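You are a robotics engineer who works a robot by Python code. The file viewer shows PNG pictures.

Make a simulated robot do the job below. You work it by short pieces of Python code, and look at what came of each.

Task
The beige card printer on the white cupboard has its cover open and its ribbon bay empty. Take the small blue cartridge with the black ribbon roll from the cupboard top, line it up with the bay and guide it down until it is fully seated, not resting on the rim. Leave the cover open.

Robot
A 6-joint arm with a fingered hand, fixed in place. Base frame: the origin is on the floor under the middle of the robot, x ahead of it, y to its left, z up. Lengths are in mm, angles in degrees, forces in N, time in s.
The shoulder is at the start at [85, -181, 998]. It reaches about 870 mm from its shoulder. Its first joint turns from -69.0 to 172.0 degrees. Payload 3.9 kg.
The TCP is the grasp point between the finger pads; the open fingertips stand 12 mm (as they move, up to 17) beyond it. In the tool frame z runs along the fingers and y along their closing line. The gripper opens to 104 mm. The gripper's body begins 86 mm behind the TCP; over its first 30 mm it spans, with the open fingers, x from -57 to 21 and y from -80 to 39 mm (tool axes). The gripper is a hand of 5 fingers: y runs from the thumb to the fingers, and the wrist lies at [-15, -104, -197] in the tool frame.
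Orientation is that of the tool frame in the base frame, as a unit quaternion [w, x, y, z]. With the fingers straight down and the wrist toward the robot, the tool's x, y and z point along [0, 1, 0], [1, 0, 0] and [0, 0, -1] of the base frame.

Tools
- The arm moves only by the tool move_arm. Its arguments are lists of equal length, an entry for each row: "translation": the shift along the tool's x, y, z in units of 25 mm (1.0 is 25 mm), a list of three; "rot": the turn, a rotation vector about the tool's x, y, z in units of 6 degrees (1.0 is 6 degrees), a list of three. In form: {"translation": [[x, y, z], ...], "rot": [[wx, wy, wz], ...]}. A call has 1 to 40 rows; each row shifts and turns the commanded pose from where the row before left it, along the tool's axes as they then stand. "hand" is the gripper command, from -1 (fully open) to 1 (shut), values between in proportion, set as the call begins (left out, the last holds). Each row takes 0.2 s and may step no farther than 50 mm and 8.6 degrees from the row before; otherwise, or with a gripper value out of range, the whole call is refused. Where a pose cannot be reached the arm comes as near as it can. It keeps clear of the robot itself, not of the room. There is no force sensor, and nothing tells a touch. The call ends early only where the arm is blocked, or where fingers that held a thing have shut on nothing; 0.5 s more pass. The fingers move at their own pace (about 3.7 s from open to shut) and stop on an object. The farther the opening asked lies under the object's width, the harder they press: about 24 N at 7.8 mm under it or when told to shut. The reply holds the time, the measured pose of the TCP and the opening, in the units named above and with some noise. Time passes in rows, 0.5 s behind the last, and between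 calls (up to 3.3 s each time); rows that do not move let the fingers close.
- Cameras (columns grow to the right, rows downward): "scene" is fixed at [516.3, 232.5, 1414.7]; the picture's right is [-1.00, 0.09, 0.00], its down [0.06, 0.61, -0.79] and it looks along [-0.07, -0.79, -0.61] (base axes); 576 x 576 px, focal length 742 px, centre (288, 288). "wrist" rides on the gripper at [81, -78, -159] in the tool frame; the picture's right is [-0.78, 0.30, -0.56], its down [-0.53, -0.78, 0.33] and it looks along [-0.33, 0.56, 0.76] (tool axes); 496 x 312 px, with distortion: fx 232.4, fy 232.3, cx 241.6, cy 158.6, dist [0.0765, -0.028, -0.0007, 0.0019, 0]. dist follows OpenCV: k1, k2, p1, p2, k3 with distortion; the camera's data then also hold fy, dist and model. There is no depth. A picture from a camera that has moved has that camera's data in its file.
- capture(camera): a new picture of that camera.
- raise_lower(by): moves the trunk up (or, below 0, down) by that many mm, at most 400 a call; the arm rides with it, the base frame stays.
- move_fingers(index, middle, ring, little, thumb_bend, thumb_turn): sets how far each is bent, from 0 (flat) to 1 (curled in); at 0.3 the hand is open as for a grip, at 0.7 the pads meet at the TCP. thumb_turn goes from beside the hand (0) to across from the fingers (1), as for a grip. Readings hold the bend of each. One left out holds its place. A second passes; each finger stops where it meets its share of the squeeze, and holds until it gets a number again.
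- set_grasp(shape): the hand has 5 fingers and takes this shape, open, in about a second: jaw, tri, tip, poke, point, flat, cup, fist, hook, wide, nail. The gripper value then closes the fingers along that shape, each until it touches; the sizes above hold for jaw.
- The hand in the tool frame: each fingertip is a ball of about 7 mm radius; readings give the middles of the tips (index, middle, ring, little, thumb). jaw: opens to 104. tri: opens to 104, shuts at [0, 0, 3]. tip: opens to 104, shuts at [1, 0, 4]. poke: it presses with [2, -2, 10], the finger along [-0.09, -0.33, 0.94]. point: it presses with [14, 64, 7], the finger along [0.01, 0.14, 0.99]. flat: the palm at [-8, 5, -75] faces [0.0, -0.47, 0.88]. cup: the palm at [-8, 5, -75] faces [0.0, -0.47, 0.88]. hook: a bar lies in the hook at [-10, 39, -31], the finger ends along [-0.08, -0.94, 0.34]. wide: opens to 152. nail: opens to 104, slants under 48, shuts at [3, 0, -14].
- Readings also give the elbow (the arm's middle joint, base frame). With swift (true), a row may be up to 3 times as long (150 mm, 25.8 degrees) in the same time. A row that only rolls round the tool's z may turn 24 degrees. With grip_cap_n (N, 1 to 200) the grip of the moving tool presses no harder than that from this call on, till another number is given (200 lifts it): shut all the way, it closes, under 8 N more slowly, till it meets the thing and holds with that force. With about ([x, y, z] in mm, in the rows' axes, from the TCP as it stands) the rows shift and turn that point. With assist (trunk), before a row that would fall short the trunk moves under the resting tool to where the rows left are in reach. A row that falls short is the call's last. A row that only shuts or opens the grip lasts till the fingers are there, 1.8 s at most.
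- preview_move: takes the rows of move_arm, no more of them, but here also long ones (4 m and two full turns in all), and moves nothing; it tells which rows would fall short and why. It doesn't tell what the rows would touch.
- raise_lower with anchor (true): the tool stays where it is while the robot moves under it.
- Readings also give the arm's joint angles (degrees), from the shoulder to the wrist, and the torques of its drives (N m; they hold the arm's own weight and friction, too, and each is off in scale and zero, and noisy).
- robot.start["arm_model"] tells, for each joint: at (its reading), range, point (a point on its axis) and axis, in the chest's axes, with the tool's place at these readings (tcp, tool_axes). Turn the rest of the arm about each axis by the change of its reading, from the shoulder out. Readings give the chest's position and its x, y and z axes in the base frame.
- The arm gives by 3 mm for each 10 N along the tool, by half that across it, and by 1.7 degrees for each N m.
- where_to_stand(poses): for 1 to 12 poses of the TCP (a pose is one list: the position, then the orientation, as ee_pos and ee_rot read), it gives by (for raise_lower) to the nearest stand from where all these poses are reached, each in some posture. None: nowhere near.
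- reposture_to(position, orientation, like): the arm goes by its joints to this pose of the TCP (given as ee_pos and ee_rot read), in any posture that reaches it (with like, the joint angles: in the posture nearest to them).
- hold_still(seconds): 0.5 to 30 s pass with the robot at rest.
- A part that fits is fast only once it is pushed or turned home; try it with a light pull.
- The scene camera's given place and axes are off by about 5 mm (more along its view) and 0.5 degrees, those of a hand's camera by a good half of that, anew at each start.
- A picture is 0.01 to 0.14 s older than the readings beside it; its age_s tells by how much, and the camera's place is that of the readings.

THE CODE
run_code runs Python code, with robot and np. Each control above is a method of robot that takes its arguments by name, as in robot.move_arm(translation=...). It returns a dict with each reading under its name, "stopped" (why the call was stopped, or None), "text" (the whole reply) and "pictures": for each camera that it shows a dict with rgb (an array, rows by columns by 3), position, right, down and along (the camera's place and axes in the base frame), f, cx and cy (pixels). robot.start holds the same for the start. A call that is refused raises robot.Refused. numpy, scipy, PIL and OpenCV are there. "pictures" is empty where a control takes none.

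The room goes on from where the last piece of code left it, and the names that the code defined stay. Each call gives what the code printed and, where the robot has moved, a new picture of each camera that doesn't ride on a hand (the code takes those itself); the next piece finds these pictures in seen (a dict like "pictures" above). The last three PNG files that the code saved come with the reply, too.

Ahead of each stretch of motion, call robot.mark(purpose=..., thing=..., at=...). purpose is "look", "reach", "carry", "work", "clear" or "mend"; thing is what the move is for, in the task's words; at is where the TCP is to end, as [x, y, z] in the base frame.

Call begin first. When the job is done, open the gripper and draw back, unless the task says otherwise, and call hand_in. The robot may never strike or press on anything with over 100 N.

Request:
begin()

```text
The code runs in /workdir/runs/start0.
time: 0.0
ee_pos: [255.7, -359.8, 1115.2]
ee_rot: [-0.001, 0.707, 0.707, 0.001]
grip_width: 103.6
shape: jaw
bend: [0.3, 0.3, 0.3, 0.3, 0.3, 0.97]
fingertips: [[6.0, 57.9, 3.0], [-11.2, 58.6, 4.0], [-28.2, 58.4, 0.1], [-43.6, 57.3, -18.7], [-0.7, -59.3, 1.8]]
joint angles: [80.3, 124.9, 0.0, 128.5, 132.8, -92.0, 30.6]
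joint torques: [-2.2, 5.19, -0.2, -5.23, -1.01, 0.64, -0.04]
elbow: [-69.7, -453.4, 1109.9]
trunk travel left (down, up): [-123.0, 334.0]
chest position: [46.3, -4.0, 1008.3]
chest axes: [[0.9581, 0.001, -0.2863], [0.0, 1.0, 0.0035], [0.2863, -0.0034, 0.9581]]
at 0 s; pictures: scene
```

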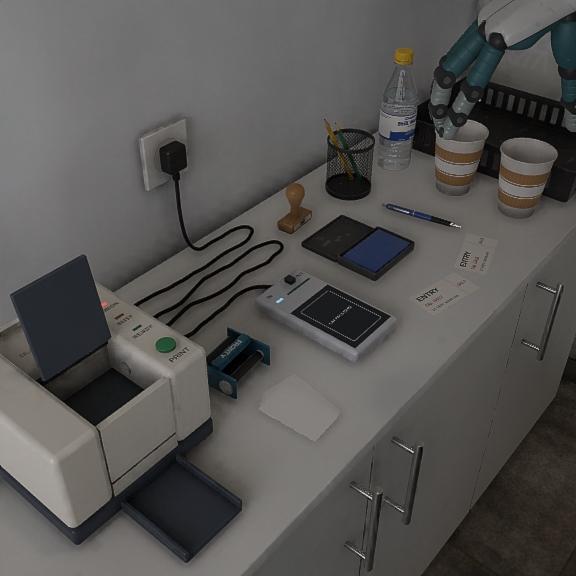

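```python
import numpy as np, cv2
from PIL import Image
print(robot.start.keys())
print(robot.start['arm_model'])
s=robot.capture(camera='scene'); print(s['text'])
p=s['pictures']['scene']
print({k:v for k,v in p.items() if k!='rgb'})
w=robot.capture(camera='wrist'); pw=w['pictures']['wrist']
print({k:v for k,v in pw.items() if k!='rgb'})
def crop(rgb,box,sc,name,gain=1.0):
    im=Image.fromarray(np.clip(rgb.astype(float)*gain,0,255).astype(np.uint8)).crop(box)
    im=im.resize((im.width*sc,im.height*sc),Image.BICUBIC); im.save(name)
crop(p['rgb'],(190,310,290,410),9,'a.png',1.8)
crop(p['rgb'],(0,240,250,570),4,'b.png',1.5)
crop(pw['rgb'],(0,0,496,312),2,'c.png')
```

```text
dict_keys(['stopped', 'text', 'time', 'ee_pos', 'ee_rot', 'grip_width', 'shape', 'bend', 'fingertips', 'joint angles', 'joint torques', 'elbow', 'trunk travel left (down, up)', 'chest position', 'chest axes', 'pictures', 'arm_model'])
{'at': [80.3, 124.9, 0.0, 128.48, 132.76, -91.98, 30.62], 'range': [[-66.0, 170.0], [-23.0, 147.0], [0.0, 0.0], [2.0, 144.0], [-164.0, 164.0], [-115.0, 115.0], [-172.0, 172.0]], 'point': [[39.0, -108.1, 1.3], [38.9, -177.8, 1.5], [-17.2, -259.1, 11.3], [-143.0, -448.8, 63.6], [-106.3, -418.2, 153.1], [11.8, -365.7, 325.1], [56.1, -365.9, 292.5]], 'axis': [[-0.001, -1.0, 0.0034], [-0.1678, -0.0032, -0.9858], [0.0, 0.0, 0.0], [-0.8079, 0.5735, 0.1357], [0.4829, 0.5123, 0.7102], [0.3005, -0.8587, 0.4151], [0.8053, -0.0048, -0.5928]], 'slides': [False, False, False, False, False, False, False], 'tcp': [168.4, -351.8, 166.0], 'tool_axes': [[0.0017, 1.0, -0.0057], [0.9581, 0.0, 0.2864], [0.2864, -0.0059, -0.9581]]}
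taken
{'position': array([ 516.3,  232.5, 1414.7]), 'right': array([-0.9957,  0.0926,  0.    ]), 'down': array([ 0.0567,  0.6098, -0.7905]), 'along': array([-0.0732, -0.7872, -0.6124]), 'f': 742.1, 'cx': 288.0, 'cy': 288.0, 'age_s': 0.04}
{'position': array([ 178.6, -279. , 1275.4]), 'right': array([ 0.2951, -0.7777,  0.555 ]), 'down': array([-0.7765, -0.5336, -0.335 ]), 'along': array([ 0.5567, -0.3322, -0.7615]), 'f': 232.4, 'cx': 241.6, 'cy': 158.6, 'fy': 232.3, 'dist': array([ 0.0765, -0.028 , -0.0007,  0.0019,  0.    ]), 'model': 'radial', 'age_s': 0.042}
at 0 s; pictures: a.png, b.png, c.png
```

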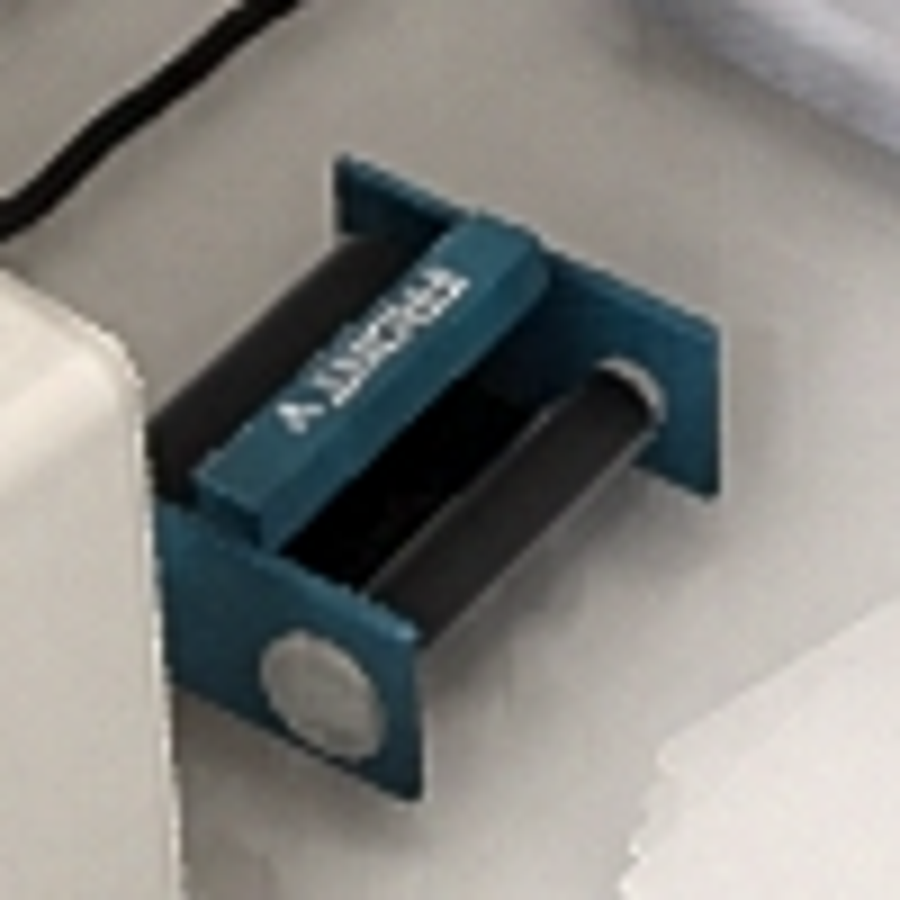

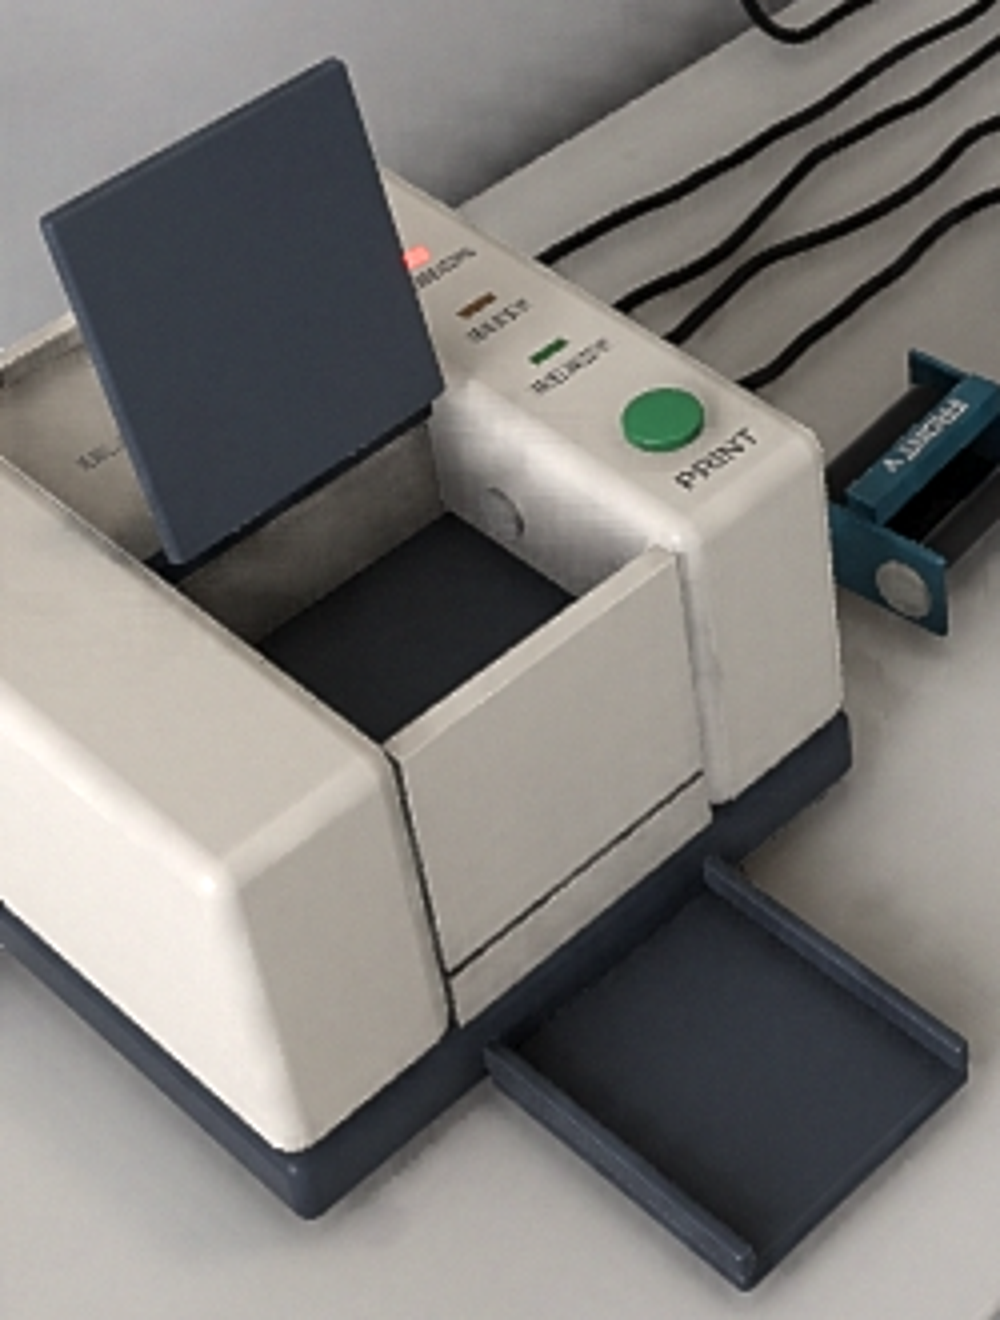

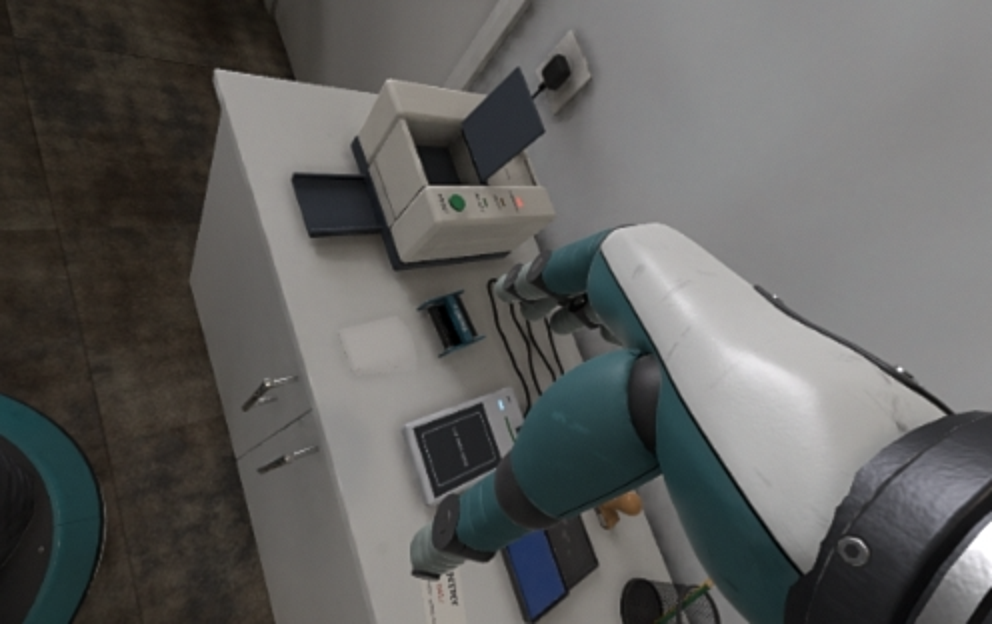

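```python
def avg(cam,n=12):
    ims=[];P=[]
    for i in range(n):
        q=robot.capture(camera=cam)['pictures'][cam]; ims.append(q['rgb'].astype(float)); P.append(q)
    q=dict(P[-1]); q['rgb']=np.mean(ims,0)
    for k in ['position','right','down','along']: q[k]=np.mean([x[k] for x in P],0)
    return q
S0=avg('scene'); W0=avg('wrist')
def crop(rgb,box,sc,name,gain=1.0,gamma=1.0,grid=0):
    a=255*(np.clip(rgb.astype(float)*gain,0,255)/255)**gamma
    im=Image.fromarray(a.astype(np.uint8)).crop(box)
    im=im.resize((im.width*sc,im.height*sc),Image.LANCZOS); im.save(name); return im
crop(S0['rgb'],(195,315,285,405),11,'a.png',1.6,0.7)
crop(W0['rgb'],(195,130,255,190),16,'b.png',1.6,0.7)
crop(W0['rgb'],(135,20,295,145),7,'c.png',1.4,0.8)
```

```text
at 0 s; pictures: a.png, b.png, c.png
```

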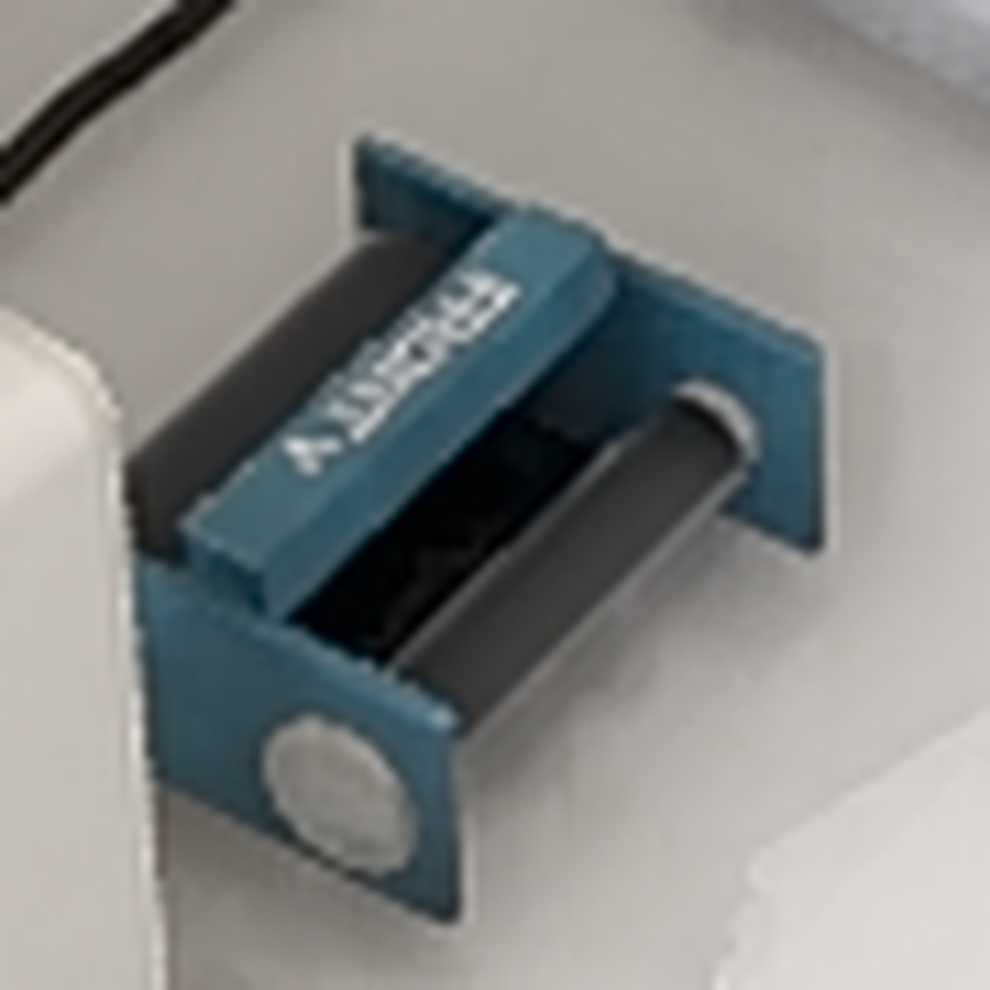

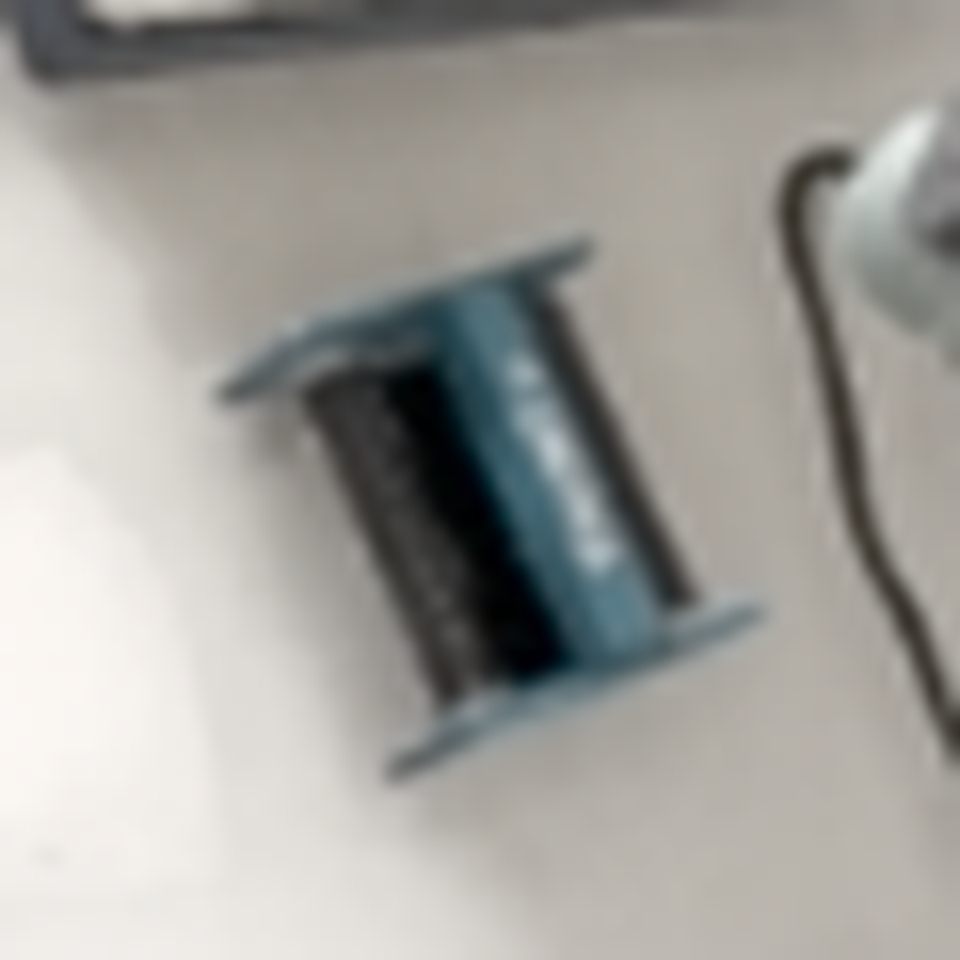

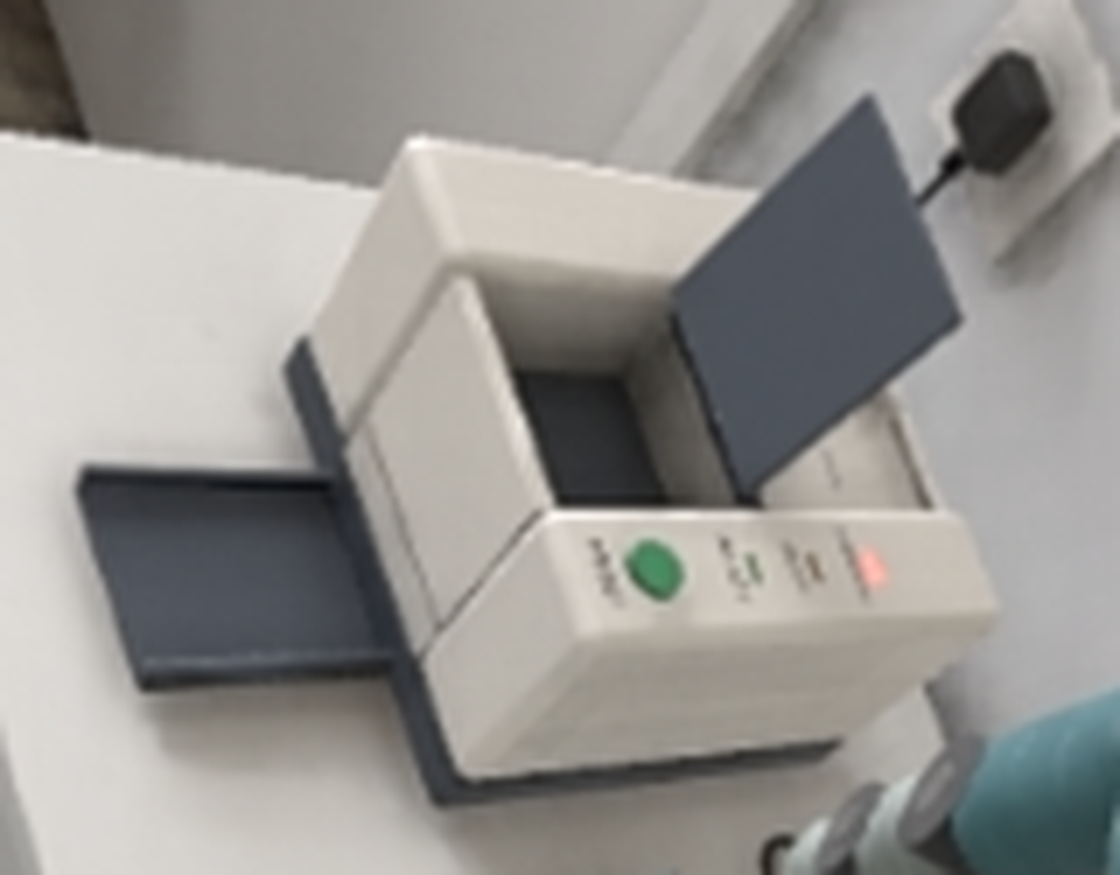

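```python
np.set_printoptions(precision=2,suppress=True)
def ray(c,uv):
    u,v=uv
    if 'dist' in c:
        K=np.array([[c['f'],0,c['cx']],[0,c['fy'],c['cy']],[0,0,1]])
        x,y=cv2.undistortPoints(np.array([[[u,v]]],float),K,np.array(c['dist'])).ravel()
    else: x=(u-c['cx'])/c['f']; y=(v-c['cy'])/c['f']
    d=x*np.array(c['right'])+y*np.array(c['down'])+np.array(c['along']); return np.array(c['position']),d/np.linalg.norm(d)
def proj(c,P):
    P=np.atleast_2d(P)-c['position']; Q=np.stack([P@c['right'],P@c['down'],P@c['along']],1)
    if 'dist' in c:
        K=np.array([[c['f'],0,c['cx']],[0,c['fy'],c['cy']],[0,0,1]])
        return cv2.projectPoints(Q,np.zeros(3),np.zeros(3),K,np.array(c['dist']))[0].reshape(-1,2)
    return Q[:,:2]/Q[:,2:]*c['f']+[c['cx'],c['cy']]
def tri(obs):
    A=np.zeros((3,3));b=np.zeros(3);R=[ray(c,uv) for c,uv in obs]
    for o,d in R: M=np.eye(3)-np.outer(d,d);A+=M;b+=M@o
    P=np.linalg.solve(A,b); return P,[round(float(np.linalg.norm(np.cross(P-o,d))),1) for o,d in R]
def onz(c,uv,z):
    o,d=ray(c,uv); return o+d*(z-o[2])/d[2]
sb=lambda x,y:(x/4,240+y/4); sa=lambda x,y:(195+x/11,315+y/11)
wb=lambda x,y:(195+x/16,130+y/16); wc=lambda x,y:(135+x/7,20+y/7)
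pairs={'btn':(sb(663,417),wc(657,568)),'covL':(sb(42,218),wc(868,95)),'covR':(sb(340,60),wc(962,320)),
'trayL':(sb(748,1290),wc(78,487)),'trayR':(sb(968,1080),wc(142,692)),
'fwL':(sb(400,757),wc(456,280)),'fwR':(sb(675,556),wc(543,512)),
'covbL':(sb(172,565),wc(673,297)),'covbR':(sb(443,392),wc(745,490)),
'cFarTopRear':(sa(362,135),wb(765,608)),'cFarBotFront':(sa(820,552),wb(388,778)),'cFarTopFront':(sa(820,345),wb(480,715)),
'cNearTopFront':(sa(452,718),wb(297,325)),'cNearBotFront':(sa(455,922),wb(222,400))}
for k,(a,b) in pairs.items(): print(k,*tri([(S0,a),(W0,b)]))
crop(S0['rgb'],(20,320,200,460),6,'a.png',1.6,0.7)
```

```text
btn [ 591.08 -369.06  877.72] [1.9, 1.9]
covL [ 725.66 -339.86  976.97] [3.1, 3.1]
covR [ 663.87 -399.92  977.69] [2.0, 2.0]
trayL [ 578.48 -195.54  740.47] [0.2, 0.2]
trayR [ 520.54 -253.08  739.33] [0.2, 0.2]
fwL [ 651.29 -263.95  867.42] [1.7, 1.7]
fwR [ 587.98 -327.38  867.52] [1.0, 1.0]
covbL [ 714.79 -329.26  872.97] [1.9, 1.9]
covbR [ 651.06 -385.16  877.47] [1.8, 1.8]
cFarTopRear [ 525.2  -514.79  770.86] [2.4, 2.4]
cFarBotFront [ 473.98 -473.43  737.79] [1.5, 1.5]
cFarTopFront [ 473.64 -471.23  772.99] [1.4, 1.4]
cNearTopFront [ 518.58 -415.37  771.7 ] [1.4, 1.4]
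cNearBotFront [ 519.83 -418.18  736.99] [1.1, 1.1]
at 0 s; pictures: a.png
```

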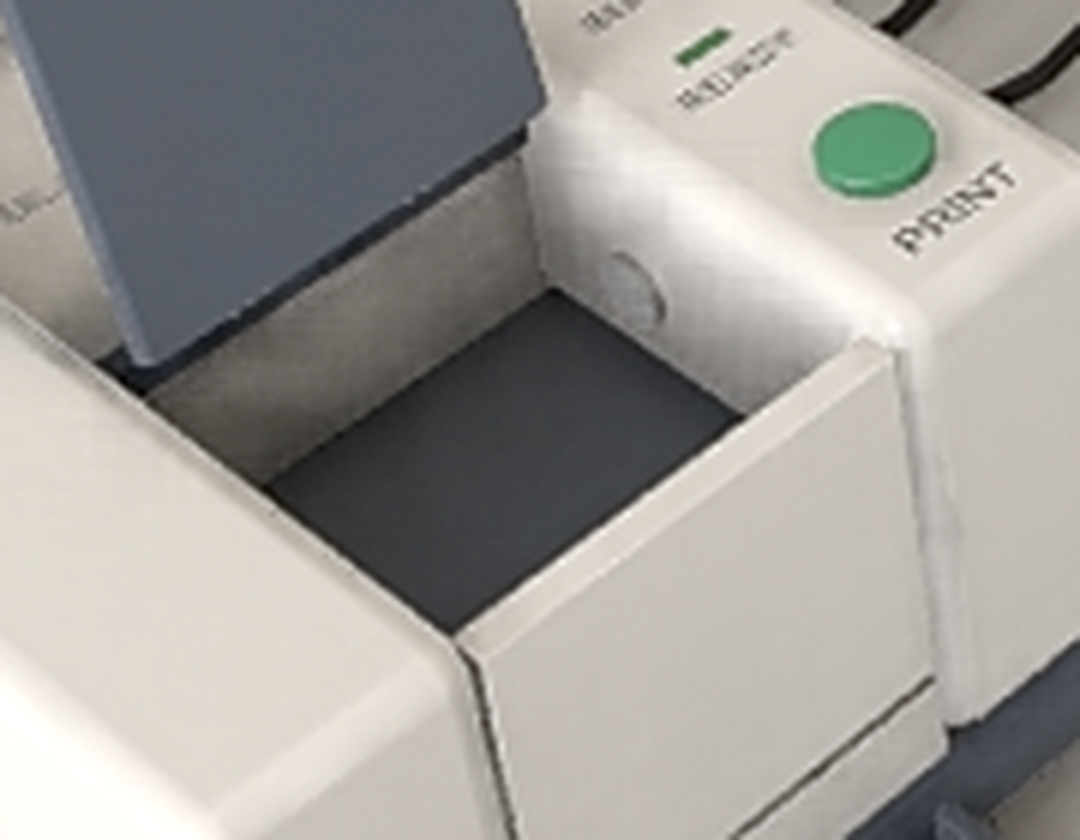

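```python
from scipy.spatial.transform import Rotation as Ro, Slerp
from scipy.optimize import least_squares
sd=lambda x,y:(20+x/6,320+y/6)
for k,uv in {'fwL_in':sd(453,635),'fwL_out':sd(482,660),'fwR_in':sd(862,338),'fwR_out':sd(893,352),'rwR':sd(522,150),'rwL':sd(150,400)}.items(): print(k,onz(S0,uv,867.5))
for z in (815,820,825,830): print(z,onz(S0,sd(553,287),z),onz(W0,wc(622,376),z), onz(S0,sd(743,417),z),onz(S0,sd(268,487),z))
for z in (778,782,786):
  print(z,[onz(S0,sa(*q),z) for q in [(182,525),(265,572),(603,245),(525,205)]])
def Rtool(yaw,tilt=0):
    # yaw: heading of tool y; tilt about tool x
    a=np.radians(yaw); y=np.array([np.cos(a),np.sin(a),0]); z=np.array([0,0,-1.]); x=np.cross(y,z)
    return np.stack([x,y,z],1)@Ro.from_rotvec([np.radians(tilt),0,0]).as_matrix()
def q_of(R): q=Ro.from_matrix(R).as_quat(); return [q[3],q[0],q[1],q[2]]
def R_of(q): return Ro.from_quat([q[1],q[2],q[3],q[0]]).as_matrix()
for t in (0,10,20):
    pk=[521,-465,780]+q_of(Rtool(140.5,t)); pl=[650,-327,865]+q_of(Rtool(-45,t))
    print(t,robot.where_to_stand(poses=[pk])['text'],'|',robot.where_to_stand(poses=[pl])['text'],'|',robot.where_to_stand(poses=[pk,pl])['text'])
```

```text
fwL_in [ 657.29 -270.55  867.5 ]
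fwL_out [ 652.05 -264.74  867.5 ]
fwR_in [ 594.04 -333.01  867.5 ]
fwR_out [ 588.55 -329.05  867.5 ]
rwR [ 657.76 -387.73  867.5 ]
rwL [ 714.88 -329.15  867.5 ]
815 [ 661.46 -406.84  815.  ] [ 728.53 -333.14  815.  ] [ 622.83 -368.25  815.  ] [ 708.66 -358.31  815.  ]
820 [ 660.25 -401.51  820.  ] [ 722.56 -332.55  820.  ] [ 621.94 -363.24  820.  ] [ 707.06 -353.38  820.  ]
825 [ 659.04 -396.18  825.  ] [ 716.58 -331.96  825.  ] [ 621.05 -358.23  825.  ] [ 705.45 -348.45  825.  ]
830 [ 657.83 -390.85  830.  ] [ 710.61 -331.37  830.  ] [ 620.16 -353.23  830.  ] [ 703.85 -343.53  830.  ]
778 [array([ 548.59, -444.07,  778.  ]), array([ 539.42, -435.58,  778.  ]), array([ 498.87, -487.12,  778.  ]), array([ 507.66, -495.07,  778.  ])]
782 [array([ 548.38, -439.82,  782.  ]), array([ 539.27, -431.38,  782.  ]), array([ 498.98, -482.6 ,  782.  ]), array([ 507.71, -490.5 ,  782.  ])]
786 [array([ 548.18, -435.57,  786.  ]), array([ 539.13, -427.19,  786.  ]), array([ 499.09, -478.08,  786.  ]), array([ 507.77, -485.92,  786.  ])]
0 by: -100.0 | by: 0.0 | by: None
10 by: -100.0 | by: 100.0 | by: None
20 by: -100.0 | by: 100.0 | by: 100.0
at 0 s; pictures: scene
```

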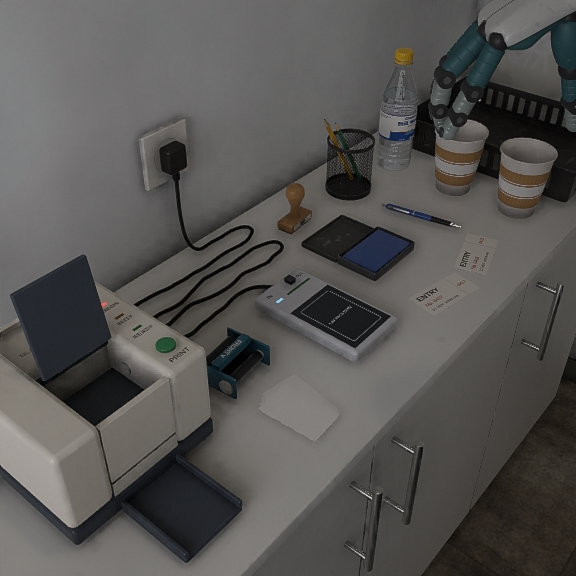

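```python
AM=robot.start['arm_model']
q0=np.array(AM['at']); PT=np.array(AM['point']); AX=np.array(AM['axis']); RG=np.array(AM['range'])
idx=[0,1,3,4,5,6]
def chest_of(r): return np.array(r['chest position']),np.array(r['chest axes']).T
CH0=chest_of(robot.start)
def fk(q,CH=CH0,full=False):
    R=np.eye(3);t=np.zeros(3);pts=[]
    for i in idx:
        pts.append(R@PT[i]+t)
        Ri=Ro.from_rotvec(AX[i]/np.linalg.norm(AX[i])*np.radians(q[i]-q0[i])).as_matrix()
        t=t+R@(PT[i]-Ri@PT[i]); R=R@Ri
    p=CH[0]+CH[1]@(R@np.array(AM['tcp'])+t); Rt=CH[1]@R@np.array(AM['tool_axes']).T
    if full: return p,Rt,[CH[0]+CH[1]@x for x in pts]
    return p,Rt
print(fk(q0,full=True))
def ik(p,R,qi,CH=CH0,bound=False):
    def f(x):
        q=np.zeros(7);q[idx]=x;pp,RR=fk(q,CH)
        return np.r_[pp-p,200*Ro.from_matrix(RR@R.T).as_rotvec()]
    kw=dict(bounds=(RG[idx,0],RG[idx,1])) if bound else {}
    s=least_squares(f,np.array(qi)[idx],**kw); q=np.zeros(7);q[idx]=s.x; return q,np.linalg.norm(s.fun)
def allik(p,R,CH=CH0,n=25):
    out=[];rng=np.random.default_rng(0)
    for i in range(n):
        q,e=ik(np.array(p,float),R,rng.uniform(RG[:,0],RG[:,1]+1e-9),CH)
        q=(q+180)%360-180
        if e<30 and q[3]>-1 and -90<q[0] and not any(np.abs(q-o[0]).max()<3 for o in out): out.append((q,round(e,1)))
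    return out
for t in (0,10,20):
    print('tilt',t)
    for o in allik([523,-462,780],Rtool(140.5,t)): print(' pick',*o)
    for o in allik([655,-330,870],Rtool(-45,t)): print(' place',*o)
```

```text
(array([ 255.17, -356.2 , 1117.9 ]), array([[-0.,  1.,  0.],
       [ 1., -0., -0.],
       [-0.,  0., -1.]]), [array([  84.04, -112.07,  998.  ]), array([  84.  , -181.77,  997.98]), array([ -72.5 , -453.16, 1108.61]), array([ -11.71, -422.83, 1183.96]), array([ 150.68, -370.79, 1315.12]), array([ 183.79, -370.84, 1271.2 ])])
tilt 0
 pick [  85.9    39.29    0.     29.08 -162.15  139.26    7.46] 0.0
 pick [-56.78 140.4    0.    31.75  -8.13 108.41   4.65] 0.0
 pick [ -56.4   152.04    0.     33.78 -178.76 -107.3  -164.85] 0.0
 pick [  83.1    29.05    0.     43.03   30.5  -146.17 -150.76] 0.0
 place [  72.06   22.75    0.     89.99  174.84  114.63 -153.84] 0.0
 place [  72.42    4.37    0.     83.92  -22.64 -109.35   28.56] 0.0
 place [ -23.    161.42    0.     78.37  -55.28   38.63 -113.03] 0.0
 place [-20.79 168.7    0.   101.19 103.78 -30.37 100.95] 0.0
tilt 10
 pick [ -41.91  150.33    0.     57.98  172.69  -86.48 -160.75] 0.0
 pick [  74.71   41.83    0.     49.22 -149.73  138.99   16.03] 0.0
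 pick [-42.62 137.48   0.    51.99 -17.37  90.1   10.57] 0.0
 pick [  72.41   31.64    0.     65.71   41.05 -147.11 -140.74] 0.0
 place [  77.6    23.59    0.     79.32  179.42  117.92 -153.86] 0.0
 place [  77.83    7.      0.     75.87  -14.85 -115.22   30.49] 0.0
 place [ -26.05  158.47    0.     70.91  -39.95   45.67 -129.43] 0.0
 place [-24.5  170.92   0.    88.05 137.95 -35.57  69.36] 0.0
tilt 20
 pick [ -31.87  148.41    0.     75.22  163.77  -69.61 -154.19] 0.0
 pick [  64.69   33.98    0.     81.02   45.01 -143.81 -135.52] 0.0
 pick [-32.86 134.51   0.    65.51 -26.64  75.96  17.31] 0.0
 pick [  66.85   44.6     0.     63.3  -141.69  134.77   22.91] 0.0
 place [  83.36   24.06    0.     66.92 -177.19  119.82 -154.31] 0.0
 place [  83.43    9.29    0.     65.88   -7.4  -119.1    32.49] 0.0
 place [ -30.9   156.85    0.     61.42  -27.71   55.7  -141.35] 0.0
 place [-29.85 170.09   0.    72.95 157.13 -48.53  50.49] 0.0
at 0 s; pictures: none, as the robot has not moved
```

```python
ZT=737
for k,uv in {'back1':(115,290),'back2':(300,178),'back3':(375,133),'front1':(243,575),'front2':(575,230),'bottle':(394,165),'cup1':(453,188),'cup2':(517,210),'pens':(348,190)}.items(): print(k,onz(S0,uv,ZT))
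qB=np.array([-56.78,140.4,0,31.75,-8.13,108.41,4.65]); qA=np.array([72.42,4.37,0,83.92,-22.64,-109.35,28.56])
for dz in (-100,-50,0,50,100,150):
    CH=(CH0[0]+[0,0,dz],CH0[1]); print('dz',dz)
    for t in (0,5):
      for z in (780,880,980):
        q,e=ik(np.array([523,-462,z]),Rtool(140.5,t),qB,CH); print('  pick',t,z,q,round(e,1),fk(q,CH,True)[2][2])
    for t in (0,5):
      for z in (866,940,1000):
        q,e=ik(np.array([655,-330,z]),Rtool(-45,t),qA,CH); print('  place',t,z,q,round(e,1),fk(q,CH,True)[2][2])
def rows_to(p0,R0,p1,R1):
    return (R0.T@(np.array(p1)-p0)/25).tolist(),(np.degrees(Ro.from_matrix(R0.T@R1).as_rotvec())/6).tolist()
p0=np.array(robot.start['ee_pos']);R0=R_of(robot.start['ee_rot'])
for z in (780,860):
    t,r=rows_to(p0,R0,[523,-462,z],Rtool(140.5,0))
    print(robot.preview_move(translation=[t],rot=[r])['text'])
```

```text
-100
  pick 0 780 [-48.99 141.26   0.    25.94 -11.56 120.62   5.81] 0.0 [ 331.39 -388.84  977.57]
  pick 0 880 [-48.41 143.53   0.     7.96 -12.45 137.33   3.68] 10.0 [ 337.82 -378.45  983.47]
  pick 0 980 [-37.95 145.7    0.     7.21 -17.24 142.22   4.3 ] 38.5 [ 324.01 -368.25 1032.29]
  pick 5 780 [-40.18 140.05   0.    38.7  -16.07 110.37   9.18] 0.0 [ 312.57 -394.26 1012.08]
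  pick 5 880 [-43.39 143.6    0.    15.21 -14.65 131.19   5.3 ] 0.0 [ 329.57 -378.13 1005.47]
  pick 5 980 [-37.17 146.14   0.     7.03 -18.16 139.86   4.09] 27.9 [ 323.31 -366.14 1036.39]
  place 0 866 [  86.26    4.1     0.     76.87  -24.54 -115.16   24.68] 0.0 [ 403.83 -205.44  811.23]
  place 0 940 [  98.13    3.75    0.     67.29  -25.89 -116.92   22.94] 0.0 [ 414.98 -203.41  878.84]
  place 0 1000 [ 108.84    3.4     0.     56.05  -26.58 -116.24   22.79] 0.0 [ 412.9  -201.39  940.69]
  place 5 866 [  89.02    5.32    0.     72.31  -20.93 -117.79   25.97] 0.0 [ 407.09 -212.46  826.89]
  place 5 940 [ 101.14    4.84    0.     61.79  -22.5  -118.94   24.47] 0.0 [ 415.06 -209.7   896.29]
  place 5 1000 [ 112.44    4.39    0.     49.06  -23.33 -117.4    24.61] 0.0 [ 409.19 -207.07  961.2 ]
dz -50
  pick 0 780 [-51.66 140.51   0.    30.79 -10.48 113.55   5.69] 0.0 [ 332.3  -392.2  1014.93]
  pick 0 880 [-53.87 142.77   0.     8.4   -9.73 134.07   3.32] 0.5 [ 342.33 -381.96 1008.02]
  pick 0 980 [-43.08 144.52   0.     7.56 -14.96 140.05   4.  ] 22.7 [ 331.67 -373.84 1058.36]
  pick 5 780 [-43.66 139.17   0.    42.23 -15.04 103.85   8.77] 0.0 [ 316.24 -398.11 1046.37]
  pick 5 880 [-38.91 141.51   0.    31.79 -16.15 118.41   8.53] 0.0 [ 314.38 -387.72 1070.14]
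  pick 5 980 [-42.32 144.91   0.     7.4  -15.81 137.79   3.91] 11.9 [ 331.31 -372.01 1062.29]
  place 0 866 [  78.84    4.27    0.     81.25  -23.52 -112.6    26.53] 0.0 [ 389.88 -206.41  820.68]
  place 0 940 [  89.99    4.      0.     74.2   -25.01 -116.01   23.97] 0.0 [ 408.84 -204.85  882.19]
  place 0 1000 [  99.83    3.7     0.     65.67  -26.03 -116.95   22.83] 0.0 [ 415.43 -203.09  938.67]
  place 5 866 [  81.54    5.57    0.     77.12  -19.76 -115.54   27.65] 0.0 [ 394.97 -213.87  835.52]
  place 5 940 [  92.79    5.18    0.     69.38  -21.48 -118.47   25.34] 0.0 [ 411.14 -211.64  898.31]
  place 5 1000 [ 102.9     4.77    0.     59.99  -22.68 -118.86   24.39] 0.0 [ 414.99 -209.28  956.47]
dz 0
  pick 0 780 [-56.78 140.4    0.    31.75  -8.13 108.41   4.65] 0.0 [ 336.88 -392.71 1042.39]
  pick 0 880 [-48.99 141.26   0.    25.94 -11.56 120.62   5.81] 0.0 [ 331.39 -388.84 1077.57]
  pick 0 980 [-48.41 143.53   0.     7.96 -12.45 137.33   3.68] 10.0 [ 337.82 -378.45 1083.47]
  pick 5 780 [-48.78 138.93   0.    43.35 -12.97  98.41   7.57] 0.0 [ 323.26 -399.15 1074.89]
  pick 5 880 [-40.18 140.05   0.    38.7  -16.07 110.37   9.18] 0.0 [ 312.57 -394.26 1112.08]
  pick 5 980 [-43.39 143.6    0.    15.21 -14.65 131.19   5.3 ] 0.0 [ 329.57 -378.13 1105.47]
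  place 0 866 [  71.89    4.37    0.     84.09  -22.57 -109.03   28.74] 0.0 [ 372.19 -206.99  834.64]
  place 0 940 [  82.34    4.2     0.     79.35  -24.01 -113.96   25.59] 0.0 [ 397.12 -205.99  889.61]
  place 0 1000 [  91.57    3.95    0.     72.96  -25.2  -116.28   23.71] 0.0 [ 410.55 -204.58  941.2 ]
  place 5 866 [  74.59    5.73    0.     80.3   -18.65 -112.22   29.65] 0.0 [ 378.99 -214.81  848.76]
  place 5 940 [  85.06    5.46    0.     75.02  -20.32 -116.76   26.8 ] 0.0 [ 401.35 -213.25  904.82]
  place 5 1000 [  94.41    5.12    0.     68.03  -21.7  -118.67   25.11] 0.0 [ 412.44 -211.28  957.54]
dz 50
  pick 0 780 [-64.06 140.93   0.    29.23  -4.34 105.12   3.05] 0.0 [ 342.38 -390.33 1060.31]
  pick 0 880 [-51.66 140.51   0.    30.79 -10.48 113.55   5.69] 0.0 [ 332.3  -392.2  1114.93]
  pick 0 980 [-53.87 142.77   0.     8.4   -9.73 134.07   3.32] 0.5 [ 342.33 -381.96 1108.02]
  pick 5 780 [-55.35 139.35   0.    42.26  -9.73  94.09   5.77] 0.0 [ 331.97 -397.34 1097.51]
  pick 5 880 [-43.66 139.17   0.    42.23 -15.04 103.85   8.77] 0.0 [ 316.24 -398.11 1146.37]
  pick 5 980 [-38.91 141.51   0.    31.79 -16.15 118.41   8.53] 0.0 [ 314.38 -387.72 1170.14]
  place 0 866 [  65.48    4.4     0.     85.42  -21.79 -104.53   31.21] 0.0 [ 352.17 -207.14  853.53]
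  place 0 940 [  75.16    4.33    0.     82.92  -23.01 -110.87   27.64] 0.0 [ 381.07 -206.76  901.34]
  place 0 1000 [  83.83    4.16    0.     78.45  -24.22 -114.46   25.23] 0.0 [ 399.85 -205.79  947.79]
  place 5 866 [  68.2     5.8     0.     81.94  -17.73 -107.94   31.85] 0.0 [ 360.53 -215.21  866.92]
  place 5 940 [  77.86    5.67    0.     78.97  -19.17 -113.94   28.66] 0.0 [ 387.05 -214.43  915.81]
  place 5 1000 [  86.57    5.41    0.     74.03  -20.56 -117.19   26.47] 0.0 [ 403.71 -212.96  963.17]
dz 100
  pick 0 780 [-75.06 142.17   0.    20.4    1.9  105.29   1.24] 0.0 [ 344.45 -384.7  1060.69]
  pick 0 880 [-56.78 140.4    0.    31.75  -8.13 108.41   4.65] 0.0 [ 336.88 -392.71 1142.39]
  pick 0 980 [-48.99 141.26   0.    25.94 -11.56 120.62   5.81] 0.0 [ 331.39 -388.84 1177.57]
  pick 5 780 [-63.43 140.41   0.    38.65  -5.19  91.21   3.54] 0.0 [ 340.35 -392.66 1112.84]
  pick 5 880 [-48.78 138.93   0.    43.35 -12.97  98.41   7.57] 0.0 [ 323.26 -399.15 1174.89]
  pick 5 980 [-40.18 140.05   0.    38.7  -16.07 110.37   9.18] 0.0 [ 312.57 -394.26 1212.08]
  place 0 866 [ 59.74   4.35   0.    85.24 -21.26 -99.2   33.84] 0.0 [ 331.36 -206.84  877.63]
  place 0 940 [  68.48    4.4     0.     84.97  -22.14 -106.8    30.  ] 0.0 [ 361.98 -207.12  917.82]
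  place 0 1000 [  76.56    4.31    0.     82.33  -23.21 -111.57   27.2 ] 0.0 [ 384.56 -206.64  958.63]
  place 5 866 [  62.48    5.77    0.     82.03  -17.07 -102.77   34.16] 0.0 [ 341.12 -215.01  890.24]
  place 5 940 [  71.19    5.78    0.     81.34  -18.14 -110.11   30.78] 0.0 [ 369.61 -215.09  931.57]
  place 5 1000 [  79.26    5.63    0.     78.31  -19.39 -114.59   28.26] 0.0 [ 390.21 -214.23  973.25]
dz 150
  pick 0 780 [-85.69 143.28   0.    11.59   8.35 104.47   0.47] 5.8 [ 336.89 -379.61 1062.46]
  pick 0 880 [-64.06 140.93   0.    29.23  -4.34 105.12   3.05] 0.0 [ 342.38 -390.33 1160.31]
  pick 0 980 [-51.66 140.51   0.    30.79 -10.48 113.55   5.69] 0.0 [ 332.3  -392.2  1214.93]
  pick 5 780 [-73.74 142.09   0.    31.02   1.03  90.7    1.25] 0.0 [ 344.93 -385.1  1116.67]
  pick 5 880 [-55.35 139.35   0.    42.26  -9.73  94.09   5.77] 0.0 [ 331.97 -397.34 1197.51]
  pick 5 980 [-43.66 139.17   0.    42.23 -15.04 103.85   8.77] 0.0 [ 316.24 -398.11 1246.37]
  place 0 866 [ 54.76   4.23   0.    83.54 -21.05 -93.13  36.61] 0.0 [ 311.36 -206.15  906.99]
  place 0 940 [  62.41    4.38    0.     85.51  -21.48 -101.86   32.56] 0.0 [ 341.34 -207.04  939.4 ]
  place 0 1000 [  69.77    4.39    0.     84.68  -22.3  -107.69   29.51] 0.0 [ 365.97 -207.08  974.13]
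  place 5 866 [ 57.54   5.63   0.    80.58 -16.73 -96.82  36.53] 0.0 [ 322.29 -214.24  918.79]
  place 5 940 [  65.14    5.8     0.     82.18  -17.35 -105.35   33.04] 0.0 [ 350.46 -215.18  952.39]
  place 5 1000 [  72.48    5.77    0.     80.99  -18.33 -110.95   30.34] 0.0 [ 373.28 -215.    988.02]
would fall short: row 1 (row 1: the arm can't take that pose from this posture; short by 424.0 mm and 135.0 degrees; another posture of the arm reaches the last pose; with assist the robot looks for a place from which the rows are in reach)
fingertips at the last pose, as now bent (base frame): [[475.0, -429.0, 780.0], [485.0, -415.0, 779.0], [496.0, -402.0, 783.0], [507.0, -391.0, 802.0], [569.0, -498.0, 782.0]]
would fall short: row 1 (row 1: joint 5 at its end (1 is at the shoulder); short by 365.0 mm and 133.0 degrees; no clear posture reaches the last pose from here; it does with the tool turned by [-10.0, -12.0, 0.0] degrees about the base axes; with assist the robot looks for a place from which the rows are in reach)
fingertips at the last pose, as now bent (base frame): [[475.0, -428.0, 860.0], [485.0, -415.0, 859.0], [496.0, -402.0, 863.0], [507.0, -391.0, 882.0], [569.0, -498.0, 862.0]]
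at 0 s; pictures: scene
```

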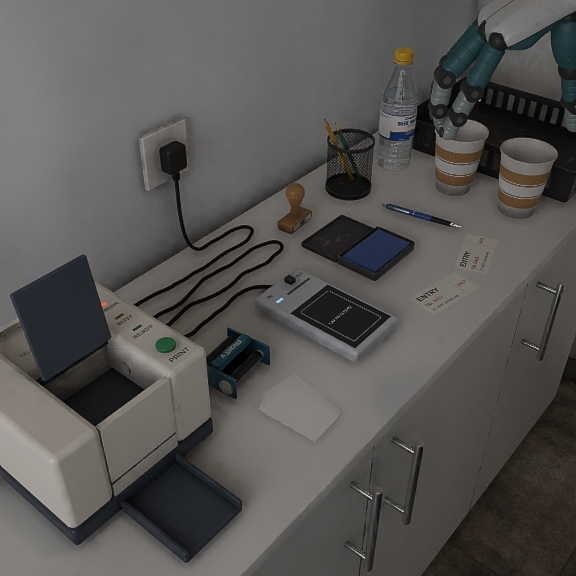

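```python
for k,uv in {'back1':(115,290),'back2':(300,178),'back3':(375,133),'front1':(243,575),'front2':(575,230),'bottle':(394,165),'cup1':(453,188),'cup2':(517,210),'pens':(348,190)}.items(): print(k,onz(S0,uv,ZT))
def sim(qa,qb,CH=CH0,n=9):
    pa=fk(qa,CH)[0];pb=fk(qb,CH)[0];d=(pb-pa)/np.linalg.norm(pb-pa)
    for s in np.linspace(0,1,n):
        p,R,pts=fk(qa+s*(qb-qa),CH,True)
        l=np.clip((p-pa)@d,0,np.linalg.norm(pb-pa))
        print(' %.2f'%s,p.round(0),'dev',round(np.linalg.norm(p-pa-l*d)),'z',R[:,2],'y',R[:,1],'wr',pts[4].round(0),'el',pts[2].round(0))
qp,e=ik(np.array([523,-462,880]),Rtool(140.5,12),qB);print(qp)
sim(q0,qp)
ql,e=ik(np.array([630,-305,960]),Rtool(-45,-5),qA);print(ql)
sim(qp,ql)
```

```text
back1 [ 691.72 -657.61  737.  ]
back2 [ 382.59 -966.4   737.  ]
back3 [  210.59 -1136.73   737.  ]
front1 [ 523.02 -178.63  737.  ]
front2 [ -53.2  -750.97  737.  ]
bottle [ 199.79 -999.42  737.  ]
cup1 [ 111.42 -904.57  737.  ]
cup2 [  21.56 -820.86  737.  ]
pens [ 301.27 -915.09  737.  ]
[-31.38 138.39   0.    50.81 -21.56  99.28  13.45]
 0.00 [ 255. -356. 1118.] dev 0 z [ 0. -0. -1.] y [ 1. -0.  0.] wr [ 151. -371. 1315.] el [ -72. -453. 1109.]
 0.12 [ 368. -413. 1197.] dev 142 z [ 0.36 -0.07 -0.93] y [ 0.93 -0.08  0.37] wr [ 198. -406. 1343.] el [ -47. -447. 1148.]
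 0.25 [ 457. -472. 1277.] dev 271 z [ 0.62 -0.27 -0.73] y [0.76 0.01 0.64] wr [ 252. -435. 1358.] el [ -12. -442. 1182.]
 0.38 [ 529. -497. 1336.] dev 364 z [ 0.77 -0.44 -0.46] y [0.61 0.31 0.73] wr [ 310. -455. 1358.] el [  33. -435. 1206.]
 0.50 [ 596. -475. 1344.] dev 404 z [ 0.87 -0.44 -0.22] y [0.48 0.68 0.55] wr [ 372. -468. 1342.] el [  83. -429. 1220.]
 0.62 [ 652. -428. 1274.] dev 381 z [ 0.94 -0.28 -0.17] y [0.31 0.94 0.15] wr [ 435. -474. 1307.] el [ 138. -422. 1221.]
 0.75 [ 669. -398. 1136.] dev 292 z [ 0.92 -0.09 -0.39] y [-0.01  0.97 -0.26] wr [ 495. -478. 1253.] el [ 192. -416. 1208.]
 0.88 [ 622. -412.  982.] dev 150 z [ 0.66 -0.02 -0.75] y [-0.43  0.8  -0.41] wr [ 545. -482. 1180.] el [ 243. -409. 1181.]
 1.00 [ 523. -462.  880.] dev 0 z [ 0.16 -0.13 -0.98] y [-0.75  0.62 -0.21] wr [ 580. -489. 1095.] el [ 288. -402. 1142.]
[  80.34   -0.7     0.     88.32  -32.38 -115.79   21.6 ]
 0.00 [ 523. -462.  880.] dev 0 z [ 0.16 -0.13 -0.98] y [-0.75  0.62 -0.21] wr [ 580. -489. 1095.] el [ 288. -402. 1142.]
 0.12 [ 560. -561.  891.] dev 106 z [ 0.61 -0.24 -0.76] y [-0.34  0.78 -0.52] wr [ 487. -587. 1101.] el [ 204. -465. 1123.]
 0.25 [ 585. -647.  912.] dev 198 z [ 0.79 -0.45 -0.41] y [ 0.21  0.83 -0.51] wr [ 415. -640. 1057.] el [ 139. -503. 1061.]
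 0.38 [ 591. -712.  924.] dev 263 z [ 0.7  -0.7  -0.15] y [ 0.67  0.71 -0.22] wr [ 388. -647.  991.] el [ 111. -512.  973.]
 0.50 [ 591. -739.  916.] dev 287 z [ 0.44 -0.89 -0.12] y [0.89 0.42 0.19] wr [ 409. -611.  935.] el [ 130. -490.  884.]
 0.62 [ 601. -713.  891.] dev 263 z [ 0.21 -0.92 -0.33] y [0.87 0.02 0.49] wr [ 462. -539.  918.] el [ 188. -441.  818.]
 0.75 [ 625. -625.  875.] dev 193 z [ 0.09 -0.76 -0.65] y [ 0.74 -0.38  0.55] wr [ 520. -444.  953.] el [ 269. -367.  793.]
 0.88 [ 647. -481.  895.] dev 114 z [ 0.08 -0.44 -0.9 ] y [ 0.66 -0.65  0.37] wr [ 551. -337. 1037.] el [ 345. -277.  816.]
 1.00 [ 630. -305.  960.] dev 0 z [ 0.06 -0.06 -1.  ] y [ 0.7  -0.7   0.09] wr [ 534. -230. 1147.] el [ 394. -178.  878.]
at 0 s; pictures: none, as the robot has not moved
```

```python
def Rt(yaw,tilt=0,lean=0):
    return Rtool(yaw)@Ro.from_rotvec([0,np.radians(lean),0]).as_matrix()@Ro.from_rotvec([np.radians(tilt),0,0]).as_matrix()
qBm=np.array([-41.9,150.3,0,58,172.7,-86.5,-160.7])
for dz in (-100,0):
  CH=(CH0[0]+[0,0,dz],CH0[1])
  for yaw in (140.5,130):
    for t in (0,8):
      for l in (-20,-10,0,10,20):
        q,e=ik(np.array([523,-462,780]),Rt(yaw,t,l),qBm,CH)
        q2,e2=ik(np.array([655,-330,930]),Rt(-45,t,l),qA,(CH0[0]+[0,0,80],CH0[1]))
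        print(dz,yaw,t,l,q.round(0),round(e,1),q2.round(0))
```

```text
-100 140.5 0 -20 [ -44.  146.    0.   32.  189. -116. -172.] 0.0 [  75.   -1.    0.   68.  -41. -106.   20.]
-100 140.5 0 -10 [ -45.  149.    0.   32.  184. -117. -167.] 0.0 [  73.    1.    0.   77.  -32. -107.   24.]
-100 140.5 0 0 [ -48.  153.    0.   30.  179. -119. -162.] 0.0 [  70.    4.    0.   85.  -22. -108.   30.]
-100 140.5 0 10 [ -52.  156.    0.   26.  175. -122. -158.] 0.0 [  66.    8.    0.   92.  -12. -107.   37.]
-100 140.5 0 20 [ -61.  159.    0.   13.  171. -130. -156.] 0.2 [  62.   13.    0.   99.   -0. -105.   46.]
-100 140.5 8 -20 [ -31.  143.    0.   52.  181.  -99. -169.] 0.0 [  80.    0.    0.   60.  -36. -110.   23.]
-100 140.5 8 -10 [ -33.  147.    0.   52.  177. -100. -164.] 0.0 [  77.    3.    0.   70.  -27. -112.   26.]
-100 140.5 8 0 [ -35.  152.    0.   51.  173. -102. -159.] 0.0 [  74.    7.    0.   79.  -16. -113.   31.]
-100 140.5 8 10 [ -39.  155.    0.   49.  169. -104. -155.] 0.0 [  70.   11.    0.   87.   -4. -112.   38.]
-100 140.5 8 20 [ -43.  159.    0.   47.  165. -107. -150.] 0.0 [  65.   16.    0.   95.    9. -109.   47.]
-100 130 0 -20 [ -38.  143.    0.   41.  189. -108. -162.] 0.0 [  75.   -1.    0.   68.  -41. -106.   20.]
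-100 130 0 -10 [ -42.  147.    0.   36.  186. -112. -157.] 0.0 [  73.    1.    0.   77.  -32. -107.   24.]
-100 130 0 0 [ -47.  151.    0.   30.  184. -117. -152.] 0.0 [  70.    4.    0.   85.  -22. -108.   30.]
-100 130 0 10 [ -59.  154.    0.   11.  184. -129. -148.] 0.1 [  66.    8.    0.   92.  -12. -107.   37.]
-100 130 0 20 [ -61.  157.    0.   12.  178. -130. -145.] 7.2 [  62.   13.    0.   99.   -0. -105.   46.]
-100 130 8 -20 [ -26.  141.    0.   58.  181.  -93. -159.] 0.0 [  80.    0.    0.   60.  -36. -110.   23.]
-100 130 8 -10 [ -30.  146.    0.   54.  178.  -96. -154.] 0.0 [  77.    3.    0.   70.  -27. -112.   26.]
-100 130 8 0 [ -35.  150.    0.   50.  176. -101. -150.] 0.0 [  74.    7.    0.   79.  -16. -113.   31.]
-100 130 8 10 [ -40.  154.    0.   45.  173. -106. -146.] 0.0 [  70.   11.    0.   87.   -4. -112.   38.]
-100 130 8 20 [ -47.  158.    0.   37.  170. -112. -143.] 0.0 [  65.   16.    0.   95.    9. -109.   47.]
0 140.5 0 -20 [ -54.  145.    0.   35.  191. -106. -177.] 0.0 [  75.   -1.    0.   68.  -41. -106.   20.]
0 140.5 0 -10 [ -54.  148.    0.   35.  186. -106. -171.] 0.0 [  73.    1.    0.   77.  -32. -107.   24.]
0 140.5 0 0 [ -56.  152.    0.   34.  181. -107. -165.] 0.0 [  70.    4.    0.   85.  -22. -108.   30.]
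0 140.5 0 10 [ -60.  156.    0.   30.  177. -110. -159.] 0.0 [  66.    8.    0.   92.  -12. -107.   37.]
0 140.5 0 20 [ -68.  159.    0.   19.  174. -117. -155.] 0.0 [  62.   13.    0.   99.   -0. -105.   46.]
0 140.5 8 -20 [ -41.  142.    0.   54.  184.  -89. -175.] 0.0 [  80.    0.    0.   60.  -36. -110.   23.]
0 140.5 8 -10 [ -42.  146.    0.   55.  179.  -89. -168.] 0.0 [  77.    3.    0.   70.  -27. -112.   26.]
0 140.5 8 0 [ -44.  151.    0.   54.  174.  -90. -162.] 0.0 [  74.    7.    0.   79.  -16. -113.   31.]
0 140.5 8 10 [ -48.  155.    0.   52.  170.  -93. -156.] 0.0 [  70.   11.    0.   87.   -4. -112.   38.]
0 140.5 8 20 [ -52.  159.    0.   48.  167.  -96. -150.] 0.0 [  65.   16.    0.   95.    9. -109.   47.]
0 130 0 -20 [ -48.  142.    0.   43.  192.  -99. -169.] 0.0 [  75.   -1.    0.   68.  -41. -106.   20.]
0 130 0 -10 [ -51.  146.    0.   39.  189. -102. -162.] 0.0 [  73.    1.    0.   77.  -32. -107.   24.]
0 130 0 0 [ -56.  150.    0.   34.  186. -106. -156.] 0.0 [  70.    4.    0.   85.  -22. -108.   30.]
0 130 0 10 [ -63.  154.    0.   22.  184. -114. -151.] 0.0 [  66.    8.    0.   92.  -12. -107.   37.]
0 130 0 20 [ -71.  157.    0.   11.  181. -121. -146.] 5.8 [  62.   13.    0.   99.   -0. -105.   46.]
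0 130 8 -20 [ -37.  140.    0.   59.  184.  -83. -166.] 0.0 [  80.    0.    0.   60.  -36. -110.   23.]
0 130 8 -10 [ -40.  144.    0.   57.  181.  -85. -159.] 0.0 [  77.    3.    0.   70.  -27. -112.   26.]
0 130 8 0 [ -44.  149.    0.   53.  178.  -89. -153.] 0.0 [  74.    7.    0.   79.  -16. -113.   31.]
0 130 8 10 [ -49.  153.    0.   48.  175.  -95. -148.] 0.0 [  70.   11.    0.   87.   -4. -112.   38.]
0 130 8 20 [ -56.  157.    0.   40.  172. -102. -144.] 0.0 [  65.   16.    0.   95.    9. -109.   47.]
at 0 s; pictures: none, as the robot has not moved
```

```python
def draw(c,box,sc,name,segs=(),pts=(),gain=1.5,gamma=0.75):
    im=np.array(crop(c['rgb'],box,sc,name,gain,gamma)).copy()
    f=lambda P:tuple(((proj(c,np.array(P,float))[0]-box[:2])*sc).round().astype(int).tolist())
    for a,b,col in segs: cv2.line(im,f(a),f(b),col,1,cv2.LINE_AA)
    for a in pts: cv2.circle(im,f(a),3,(255,0,0),-1)
    Image.fromarray(im).save(name)
T=lambda v:p0+R0@np.array(v,float)
segs=[(T([6,y,10]),T([6,y,-120]),(255,255,0)) for y in range(-60,81,20)]+[(T([6,-60,z]),T([6,80,z]),(255,255,0)) for z in range(-120,1,20)]
tips=[T(v) for v in robot.start['fingertips']]
draw(S0,(410,0,576,160),6,'a.png',segs,tips)
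draw(W0,(180,80,496,312),3,'b.png',[],tips)
```

```text
at 0 s; pictures: a.png, b.png
```

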